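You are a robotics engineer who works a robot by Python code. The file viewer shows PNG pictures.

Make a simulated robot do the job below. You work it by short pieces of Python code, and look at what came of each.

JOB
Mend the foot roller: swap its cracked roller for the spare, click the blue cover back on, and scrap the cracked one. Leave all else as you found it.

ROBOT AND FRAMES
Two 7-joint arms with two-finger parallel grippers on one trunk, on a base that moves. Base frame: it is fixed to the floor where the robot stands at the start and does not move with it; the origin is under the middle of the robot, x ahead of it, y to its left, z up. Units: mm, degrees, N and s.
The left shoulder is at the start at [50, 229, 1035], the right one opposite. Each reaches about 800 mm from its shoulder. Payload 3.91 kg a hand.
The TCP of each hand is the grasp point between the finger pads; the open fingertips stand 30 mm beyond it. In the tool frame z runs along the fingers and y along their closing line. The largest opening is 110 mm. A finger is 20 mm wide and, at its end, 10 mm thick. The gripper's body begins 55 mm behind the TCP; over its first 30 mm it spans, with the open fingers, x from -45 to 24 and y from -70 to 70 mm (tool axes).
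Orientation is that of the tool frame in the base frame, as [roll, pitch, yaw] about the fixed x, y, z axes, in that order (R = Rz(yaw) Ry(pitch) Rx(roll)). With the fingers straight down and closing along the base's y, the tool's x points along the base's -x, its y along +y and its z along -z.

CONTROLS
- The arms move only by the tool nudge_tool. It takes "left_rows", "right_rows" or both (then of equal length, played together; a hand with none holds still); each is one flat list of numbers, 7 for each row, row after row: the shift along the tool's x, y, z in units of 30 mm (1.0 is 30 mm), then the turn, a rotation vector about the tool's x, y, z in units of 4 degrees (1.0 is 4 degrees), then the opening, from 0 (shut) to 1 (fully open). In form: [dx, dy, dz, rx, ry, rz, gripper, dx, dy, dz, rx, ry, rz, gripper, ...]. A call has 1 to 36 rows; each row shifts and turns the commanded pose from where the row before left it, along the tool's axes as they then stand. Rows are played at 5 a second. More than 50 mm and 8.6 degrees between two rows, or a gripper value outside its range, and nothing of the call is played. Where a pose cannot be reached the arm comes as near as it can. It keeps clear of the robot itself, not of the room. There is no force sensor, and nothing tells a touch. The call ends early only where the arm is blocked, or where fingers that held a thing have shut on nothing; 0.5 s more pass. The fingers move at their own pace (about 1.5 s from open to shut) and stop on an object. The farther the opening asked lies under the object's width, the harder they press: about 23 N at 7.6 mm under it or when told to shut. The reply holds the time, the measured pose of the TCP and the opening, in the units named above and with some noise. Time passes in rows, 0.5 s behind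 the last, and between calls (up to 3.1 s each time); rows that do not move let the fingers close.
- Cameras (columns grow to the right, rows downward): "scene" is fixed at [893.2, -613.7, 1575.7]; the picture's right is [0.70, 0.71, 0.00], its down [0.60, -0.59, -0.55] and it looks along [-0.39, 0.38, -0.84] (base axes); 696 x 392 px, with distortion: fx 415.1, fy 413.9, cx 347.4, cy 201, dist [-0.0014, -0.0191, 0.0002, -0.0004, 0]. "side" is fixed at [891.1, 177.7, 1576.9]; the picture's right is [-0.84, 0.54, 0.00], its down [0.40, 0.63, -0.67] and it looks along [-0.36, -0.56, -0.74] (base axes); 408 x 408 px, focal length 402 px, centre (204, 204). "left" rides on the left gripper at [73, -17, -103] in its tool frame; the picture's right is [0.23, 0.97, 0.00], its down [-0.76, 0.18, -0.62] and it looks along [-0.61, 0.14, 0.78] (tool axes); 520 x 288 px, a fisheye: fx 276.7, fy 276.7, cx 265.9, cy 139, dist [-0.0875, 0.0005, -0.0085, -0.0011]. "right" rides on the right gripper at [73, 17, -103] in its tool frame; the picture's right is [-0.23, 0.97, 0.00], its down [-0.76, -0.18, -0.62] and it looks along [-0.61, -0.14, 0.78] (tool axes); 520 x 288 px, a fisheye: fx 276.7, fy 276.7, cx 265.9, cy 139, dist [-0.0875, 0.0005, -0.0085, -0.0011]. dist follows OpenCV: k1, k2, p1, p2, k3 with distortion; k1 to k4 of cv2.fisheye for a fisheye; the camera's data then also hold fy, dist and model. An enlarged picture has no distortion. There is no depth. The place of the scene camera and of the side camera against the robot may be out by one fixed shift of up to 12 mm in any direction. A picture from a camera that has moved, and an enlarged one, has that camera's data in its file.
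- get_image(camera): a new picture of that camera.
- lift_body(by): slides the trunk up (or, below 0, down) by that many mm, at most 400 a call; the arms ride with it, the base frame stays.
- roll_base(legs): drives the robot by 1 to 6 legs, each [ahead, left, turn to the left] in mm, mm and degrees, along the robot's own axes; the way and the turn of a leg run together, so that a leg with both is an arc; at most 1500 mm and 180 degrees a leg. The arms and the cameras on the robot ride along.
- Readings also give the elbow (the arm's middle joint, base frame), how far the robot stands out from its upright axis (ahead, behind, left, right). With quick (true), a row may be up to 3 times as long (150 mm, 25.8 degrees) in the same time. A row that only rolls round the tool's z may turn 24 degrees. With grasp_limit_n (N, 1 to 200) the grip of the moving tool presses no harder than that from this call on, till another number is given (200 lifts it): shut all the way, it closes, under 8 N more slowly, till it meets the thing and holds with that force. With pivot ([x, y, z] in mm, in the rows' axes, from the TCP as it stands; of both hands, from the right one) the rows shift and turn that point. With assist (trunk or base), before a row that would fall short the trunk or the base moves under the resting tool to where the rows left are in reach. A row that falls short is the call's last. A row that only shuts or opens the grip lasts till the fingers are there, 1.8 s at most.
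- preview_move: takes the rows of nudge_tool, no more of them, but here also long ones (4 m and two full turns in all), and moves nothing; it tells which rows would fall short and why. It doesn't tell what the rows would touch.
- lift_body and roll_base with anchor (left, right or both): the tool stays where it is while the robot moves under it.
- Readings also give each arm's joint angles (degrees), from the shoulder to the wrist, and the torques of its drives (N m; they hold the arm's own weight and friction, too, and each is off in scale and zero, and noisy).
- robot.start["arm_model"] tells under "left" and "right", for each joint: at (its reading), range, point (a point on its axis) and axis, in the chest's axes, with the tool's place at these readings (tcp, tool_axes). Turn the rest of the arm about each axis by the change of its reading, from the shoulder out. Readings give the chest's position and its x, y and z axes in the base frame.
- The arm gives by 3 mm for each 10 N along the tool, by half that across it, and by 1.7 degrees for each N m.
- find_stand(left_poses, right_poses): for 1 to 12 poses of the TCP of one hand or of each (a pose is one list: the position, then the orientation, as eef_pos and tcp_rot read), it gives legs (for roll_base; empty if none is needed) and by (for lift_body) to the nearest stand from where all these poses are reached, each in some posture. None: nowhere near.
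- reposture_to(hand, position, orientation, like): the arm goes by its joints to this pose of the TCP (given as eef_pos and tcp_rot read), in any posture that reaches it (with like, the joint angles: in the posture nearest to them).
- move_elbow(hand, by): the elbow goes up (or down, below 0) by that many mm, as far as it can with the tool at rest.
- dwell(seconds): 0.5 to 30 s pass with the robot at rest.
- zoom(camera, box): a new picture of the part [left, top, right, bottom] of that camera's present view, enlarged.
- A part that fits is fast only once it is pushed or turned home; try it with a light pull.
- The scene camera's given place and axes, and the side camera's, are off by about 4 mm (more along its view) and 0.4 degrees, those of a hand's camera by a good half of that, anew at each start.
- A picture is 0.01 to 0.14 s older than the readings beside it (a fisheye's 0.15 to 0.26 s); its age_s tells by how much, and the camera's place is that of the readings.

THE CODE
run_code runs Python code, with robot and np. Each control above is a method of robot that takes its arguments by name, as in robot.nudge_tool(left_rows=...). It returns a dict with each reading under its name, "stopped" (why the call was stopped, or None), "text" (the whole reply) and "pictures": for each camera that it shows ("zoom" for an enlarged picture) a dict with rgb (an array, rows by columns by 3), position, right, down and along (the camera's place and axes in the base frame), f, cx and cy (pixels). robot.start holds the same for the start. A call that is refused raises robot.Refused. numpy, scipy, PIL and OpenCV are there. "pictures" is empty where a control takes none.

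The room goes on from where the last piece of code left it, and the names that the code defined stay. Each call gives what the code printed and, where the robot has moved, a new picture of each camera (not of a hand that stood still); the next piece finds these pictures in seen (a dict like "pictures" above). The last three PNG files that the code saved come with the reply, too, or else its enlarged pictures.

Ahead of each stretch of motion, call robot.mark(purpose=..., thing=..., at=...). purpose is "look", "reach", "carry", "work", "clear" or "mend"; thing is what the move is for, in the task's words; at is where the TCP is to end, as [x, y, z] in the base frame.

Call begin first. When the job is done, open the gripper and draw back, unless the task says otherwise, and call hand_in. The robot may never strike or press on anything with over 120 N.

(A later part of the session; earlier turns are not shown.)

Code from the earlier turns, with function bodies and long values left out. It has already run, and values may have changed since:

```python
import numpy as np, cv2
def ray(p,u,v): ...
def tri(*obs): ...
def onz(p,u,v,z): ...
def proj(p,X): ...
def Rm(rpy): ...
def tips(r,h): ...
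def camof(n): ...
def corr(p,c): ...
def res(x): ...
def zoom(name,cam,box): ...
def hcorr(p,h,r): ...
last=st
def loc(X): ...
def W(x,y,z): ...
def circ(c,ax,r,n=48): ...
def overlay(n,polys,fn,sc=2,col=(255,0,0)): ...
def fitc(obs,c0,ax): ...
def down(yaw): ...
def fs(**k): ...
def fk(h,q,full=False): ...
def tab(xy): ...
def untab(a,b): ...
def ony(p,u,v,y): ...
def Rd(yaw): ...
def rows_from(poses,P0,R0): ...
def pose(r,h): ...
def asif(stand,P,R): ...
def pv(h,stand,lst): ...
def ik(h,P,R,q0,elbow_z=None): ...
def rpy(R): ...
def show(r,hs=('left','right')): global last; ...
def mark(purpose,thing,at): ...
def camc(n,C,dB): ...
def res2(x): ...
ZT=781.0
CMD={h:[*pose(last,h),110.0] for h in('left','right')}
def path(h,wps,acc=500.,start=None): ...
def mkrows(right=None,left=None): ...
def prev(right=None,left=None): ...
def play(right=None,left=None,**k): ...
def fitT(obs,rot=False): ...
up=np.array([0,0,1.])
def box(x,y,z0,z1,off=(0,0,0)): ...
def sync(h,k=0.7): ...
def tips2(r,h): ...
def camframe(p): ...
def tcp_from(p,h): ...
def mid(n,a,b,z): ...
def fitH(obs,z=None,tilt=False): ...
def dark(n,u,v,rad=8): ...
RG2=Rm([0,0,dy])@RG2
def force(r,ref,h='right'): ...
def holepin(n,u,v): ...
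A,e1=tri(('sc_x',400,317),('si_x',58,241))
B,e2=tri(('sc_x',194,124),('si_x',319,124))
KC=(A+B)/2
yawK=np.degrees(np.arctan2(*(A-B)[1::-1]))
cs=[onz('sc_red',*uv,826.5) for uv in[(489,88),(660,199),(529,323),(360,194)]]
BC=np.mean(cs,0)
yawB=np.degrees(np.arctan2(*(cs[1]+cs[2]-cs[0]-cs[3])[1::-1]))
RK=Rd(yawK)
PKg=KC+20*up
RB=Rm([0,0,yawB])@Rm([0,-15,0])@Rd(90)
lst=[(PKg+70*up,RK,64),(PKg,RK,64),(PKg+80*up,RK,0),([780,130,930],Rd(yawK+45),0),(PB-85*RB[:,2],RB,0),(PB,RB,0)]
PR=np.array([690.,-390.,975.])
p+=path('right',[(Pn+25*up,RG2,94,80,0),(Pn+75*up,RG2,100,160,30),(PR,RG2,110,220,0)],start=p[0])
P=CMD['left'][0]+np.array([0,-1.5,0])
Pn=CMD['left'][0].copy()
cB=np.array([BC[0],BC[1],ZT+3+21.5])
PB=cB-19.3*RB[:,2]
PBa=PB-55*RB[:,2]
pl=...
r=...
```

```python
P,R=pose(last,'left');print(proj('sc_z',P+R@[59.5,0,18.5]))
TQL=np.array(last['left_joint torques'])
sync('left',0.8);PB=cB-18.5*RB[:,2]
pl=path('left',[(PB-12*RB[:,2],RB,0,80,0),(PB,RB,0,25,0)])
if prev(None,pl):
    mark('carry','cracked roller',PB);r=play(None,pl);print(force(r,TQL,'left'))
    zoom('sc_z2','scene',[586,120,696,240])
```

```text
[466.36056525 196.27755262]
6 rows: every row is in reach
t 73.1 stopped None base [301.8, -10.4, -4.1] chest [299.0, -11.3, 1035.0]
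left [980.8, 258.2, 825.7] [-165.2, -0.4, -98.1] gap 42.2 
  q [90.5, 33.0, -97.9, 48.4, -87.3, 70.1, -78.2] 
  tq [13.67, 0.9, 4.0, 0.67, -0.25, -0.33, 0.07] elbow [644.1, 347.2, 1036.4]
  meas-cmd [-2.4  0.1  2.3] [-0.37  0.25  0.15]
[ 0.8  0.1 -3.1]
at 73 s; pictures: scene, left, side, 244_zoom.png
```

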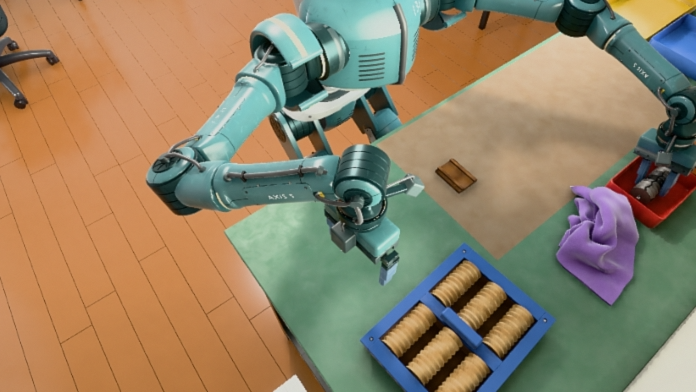

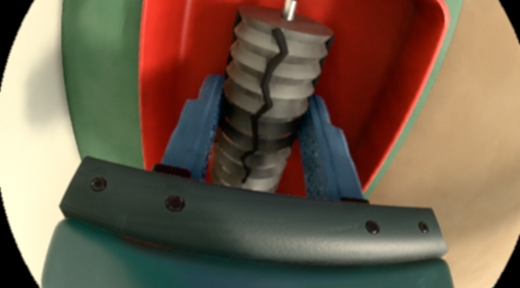

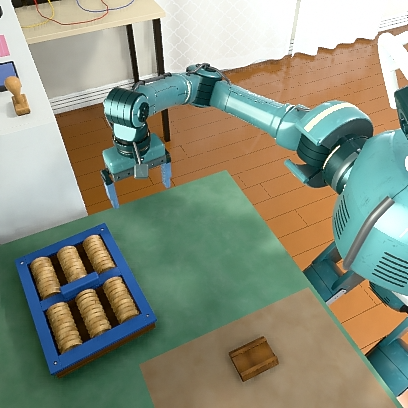

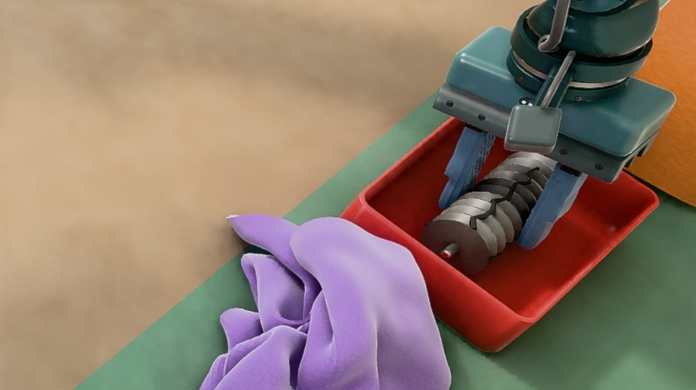

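```python
Pn=CMD['left'][0]-1.5*RB[:,2];PE=np.array([820.,260.,965.])
pl=[(Pn,RB,54),(Pn,RB,54)];pl+=path('left',[(Pn-45*RB[:,2],RB,54,80,0),(Pn-105*RB[:,2],RB,66,160,30),(PE,RB,110,200,0)],start=pl[0]);pl+=[pl[-1]]
if prev(None,pl):
    mark('clear','cracked roller',PE);r=play(None,pl)
    zoom('sc_z3','scene',[586,120,696,240]);zoom('si_z3','side',[0,210,180,390]);zoom('si_z4','side',[30,335,90,395]);print(holepin('si_z4',172,190))
```

```text
13 rows: every row is in reach
t 75.7 stopped None base [301.8, -10.4, -4.1] chest [299.4, -11.2, 1035.4]
left [819.7, 260.0, 966.2] [-164.9, 0.0, -97.9] gap 109.8 
  q [110.6, 59.7, -96.1, 99.5, -86.7, 87.7, -54.1] 
  tq [9.63, -1.57, 6.45, -0.29, -0.16, -0.12, -0.04] elbow [544.6, 457.0, 1095.6]
  meas-cmd [-0.3  0.   1.2] [-0.01 -0.1   0.35]
(array([172.08, 189.4 ]), array([172.98, 191.65]), array([-0.9 , -2.25]), 569, 137)
at 76 s; pictures: scene, left, side, 248_zoom.png, 249_zoom.png, 250_zoom.png
```

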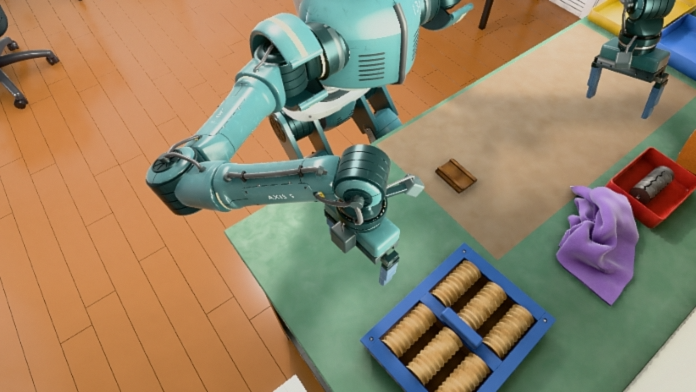

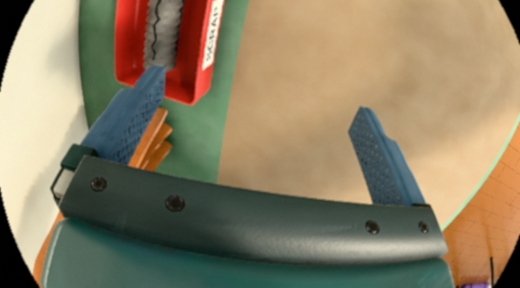

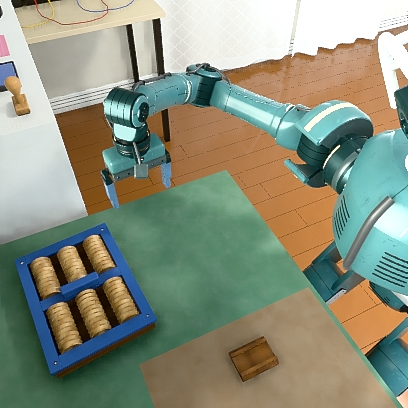

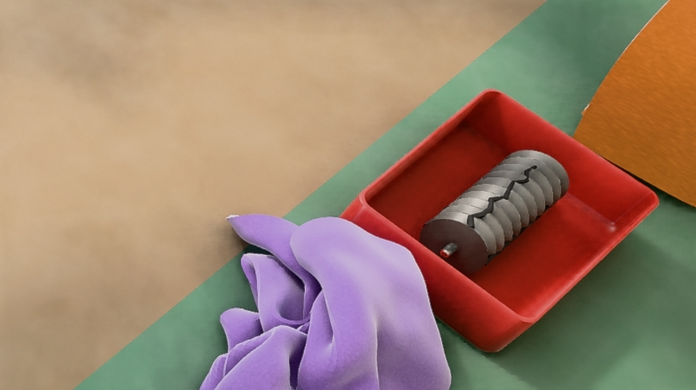

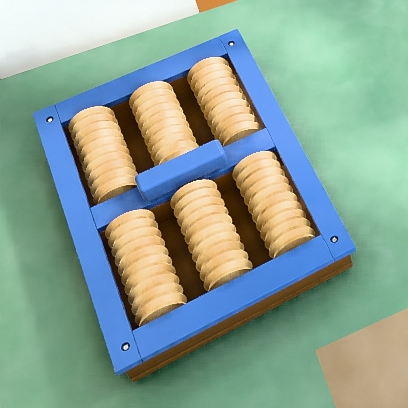

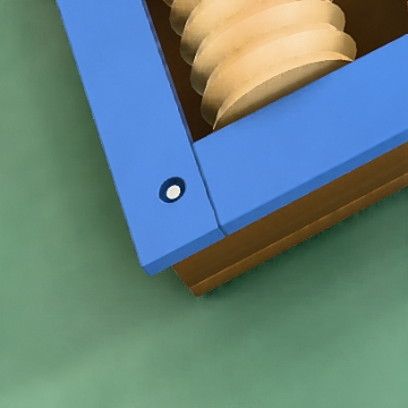

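Request:
hand_in()

```text
Handed in.
```

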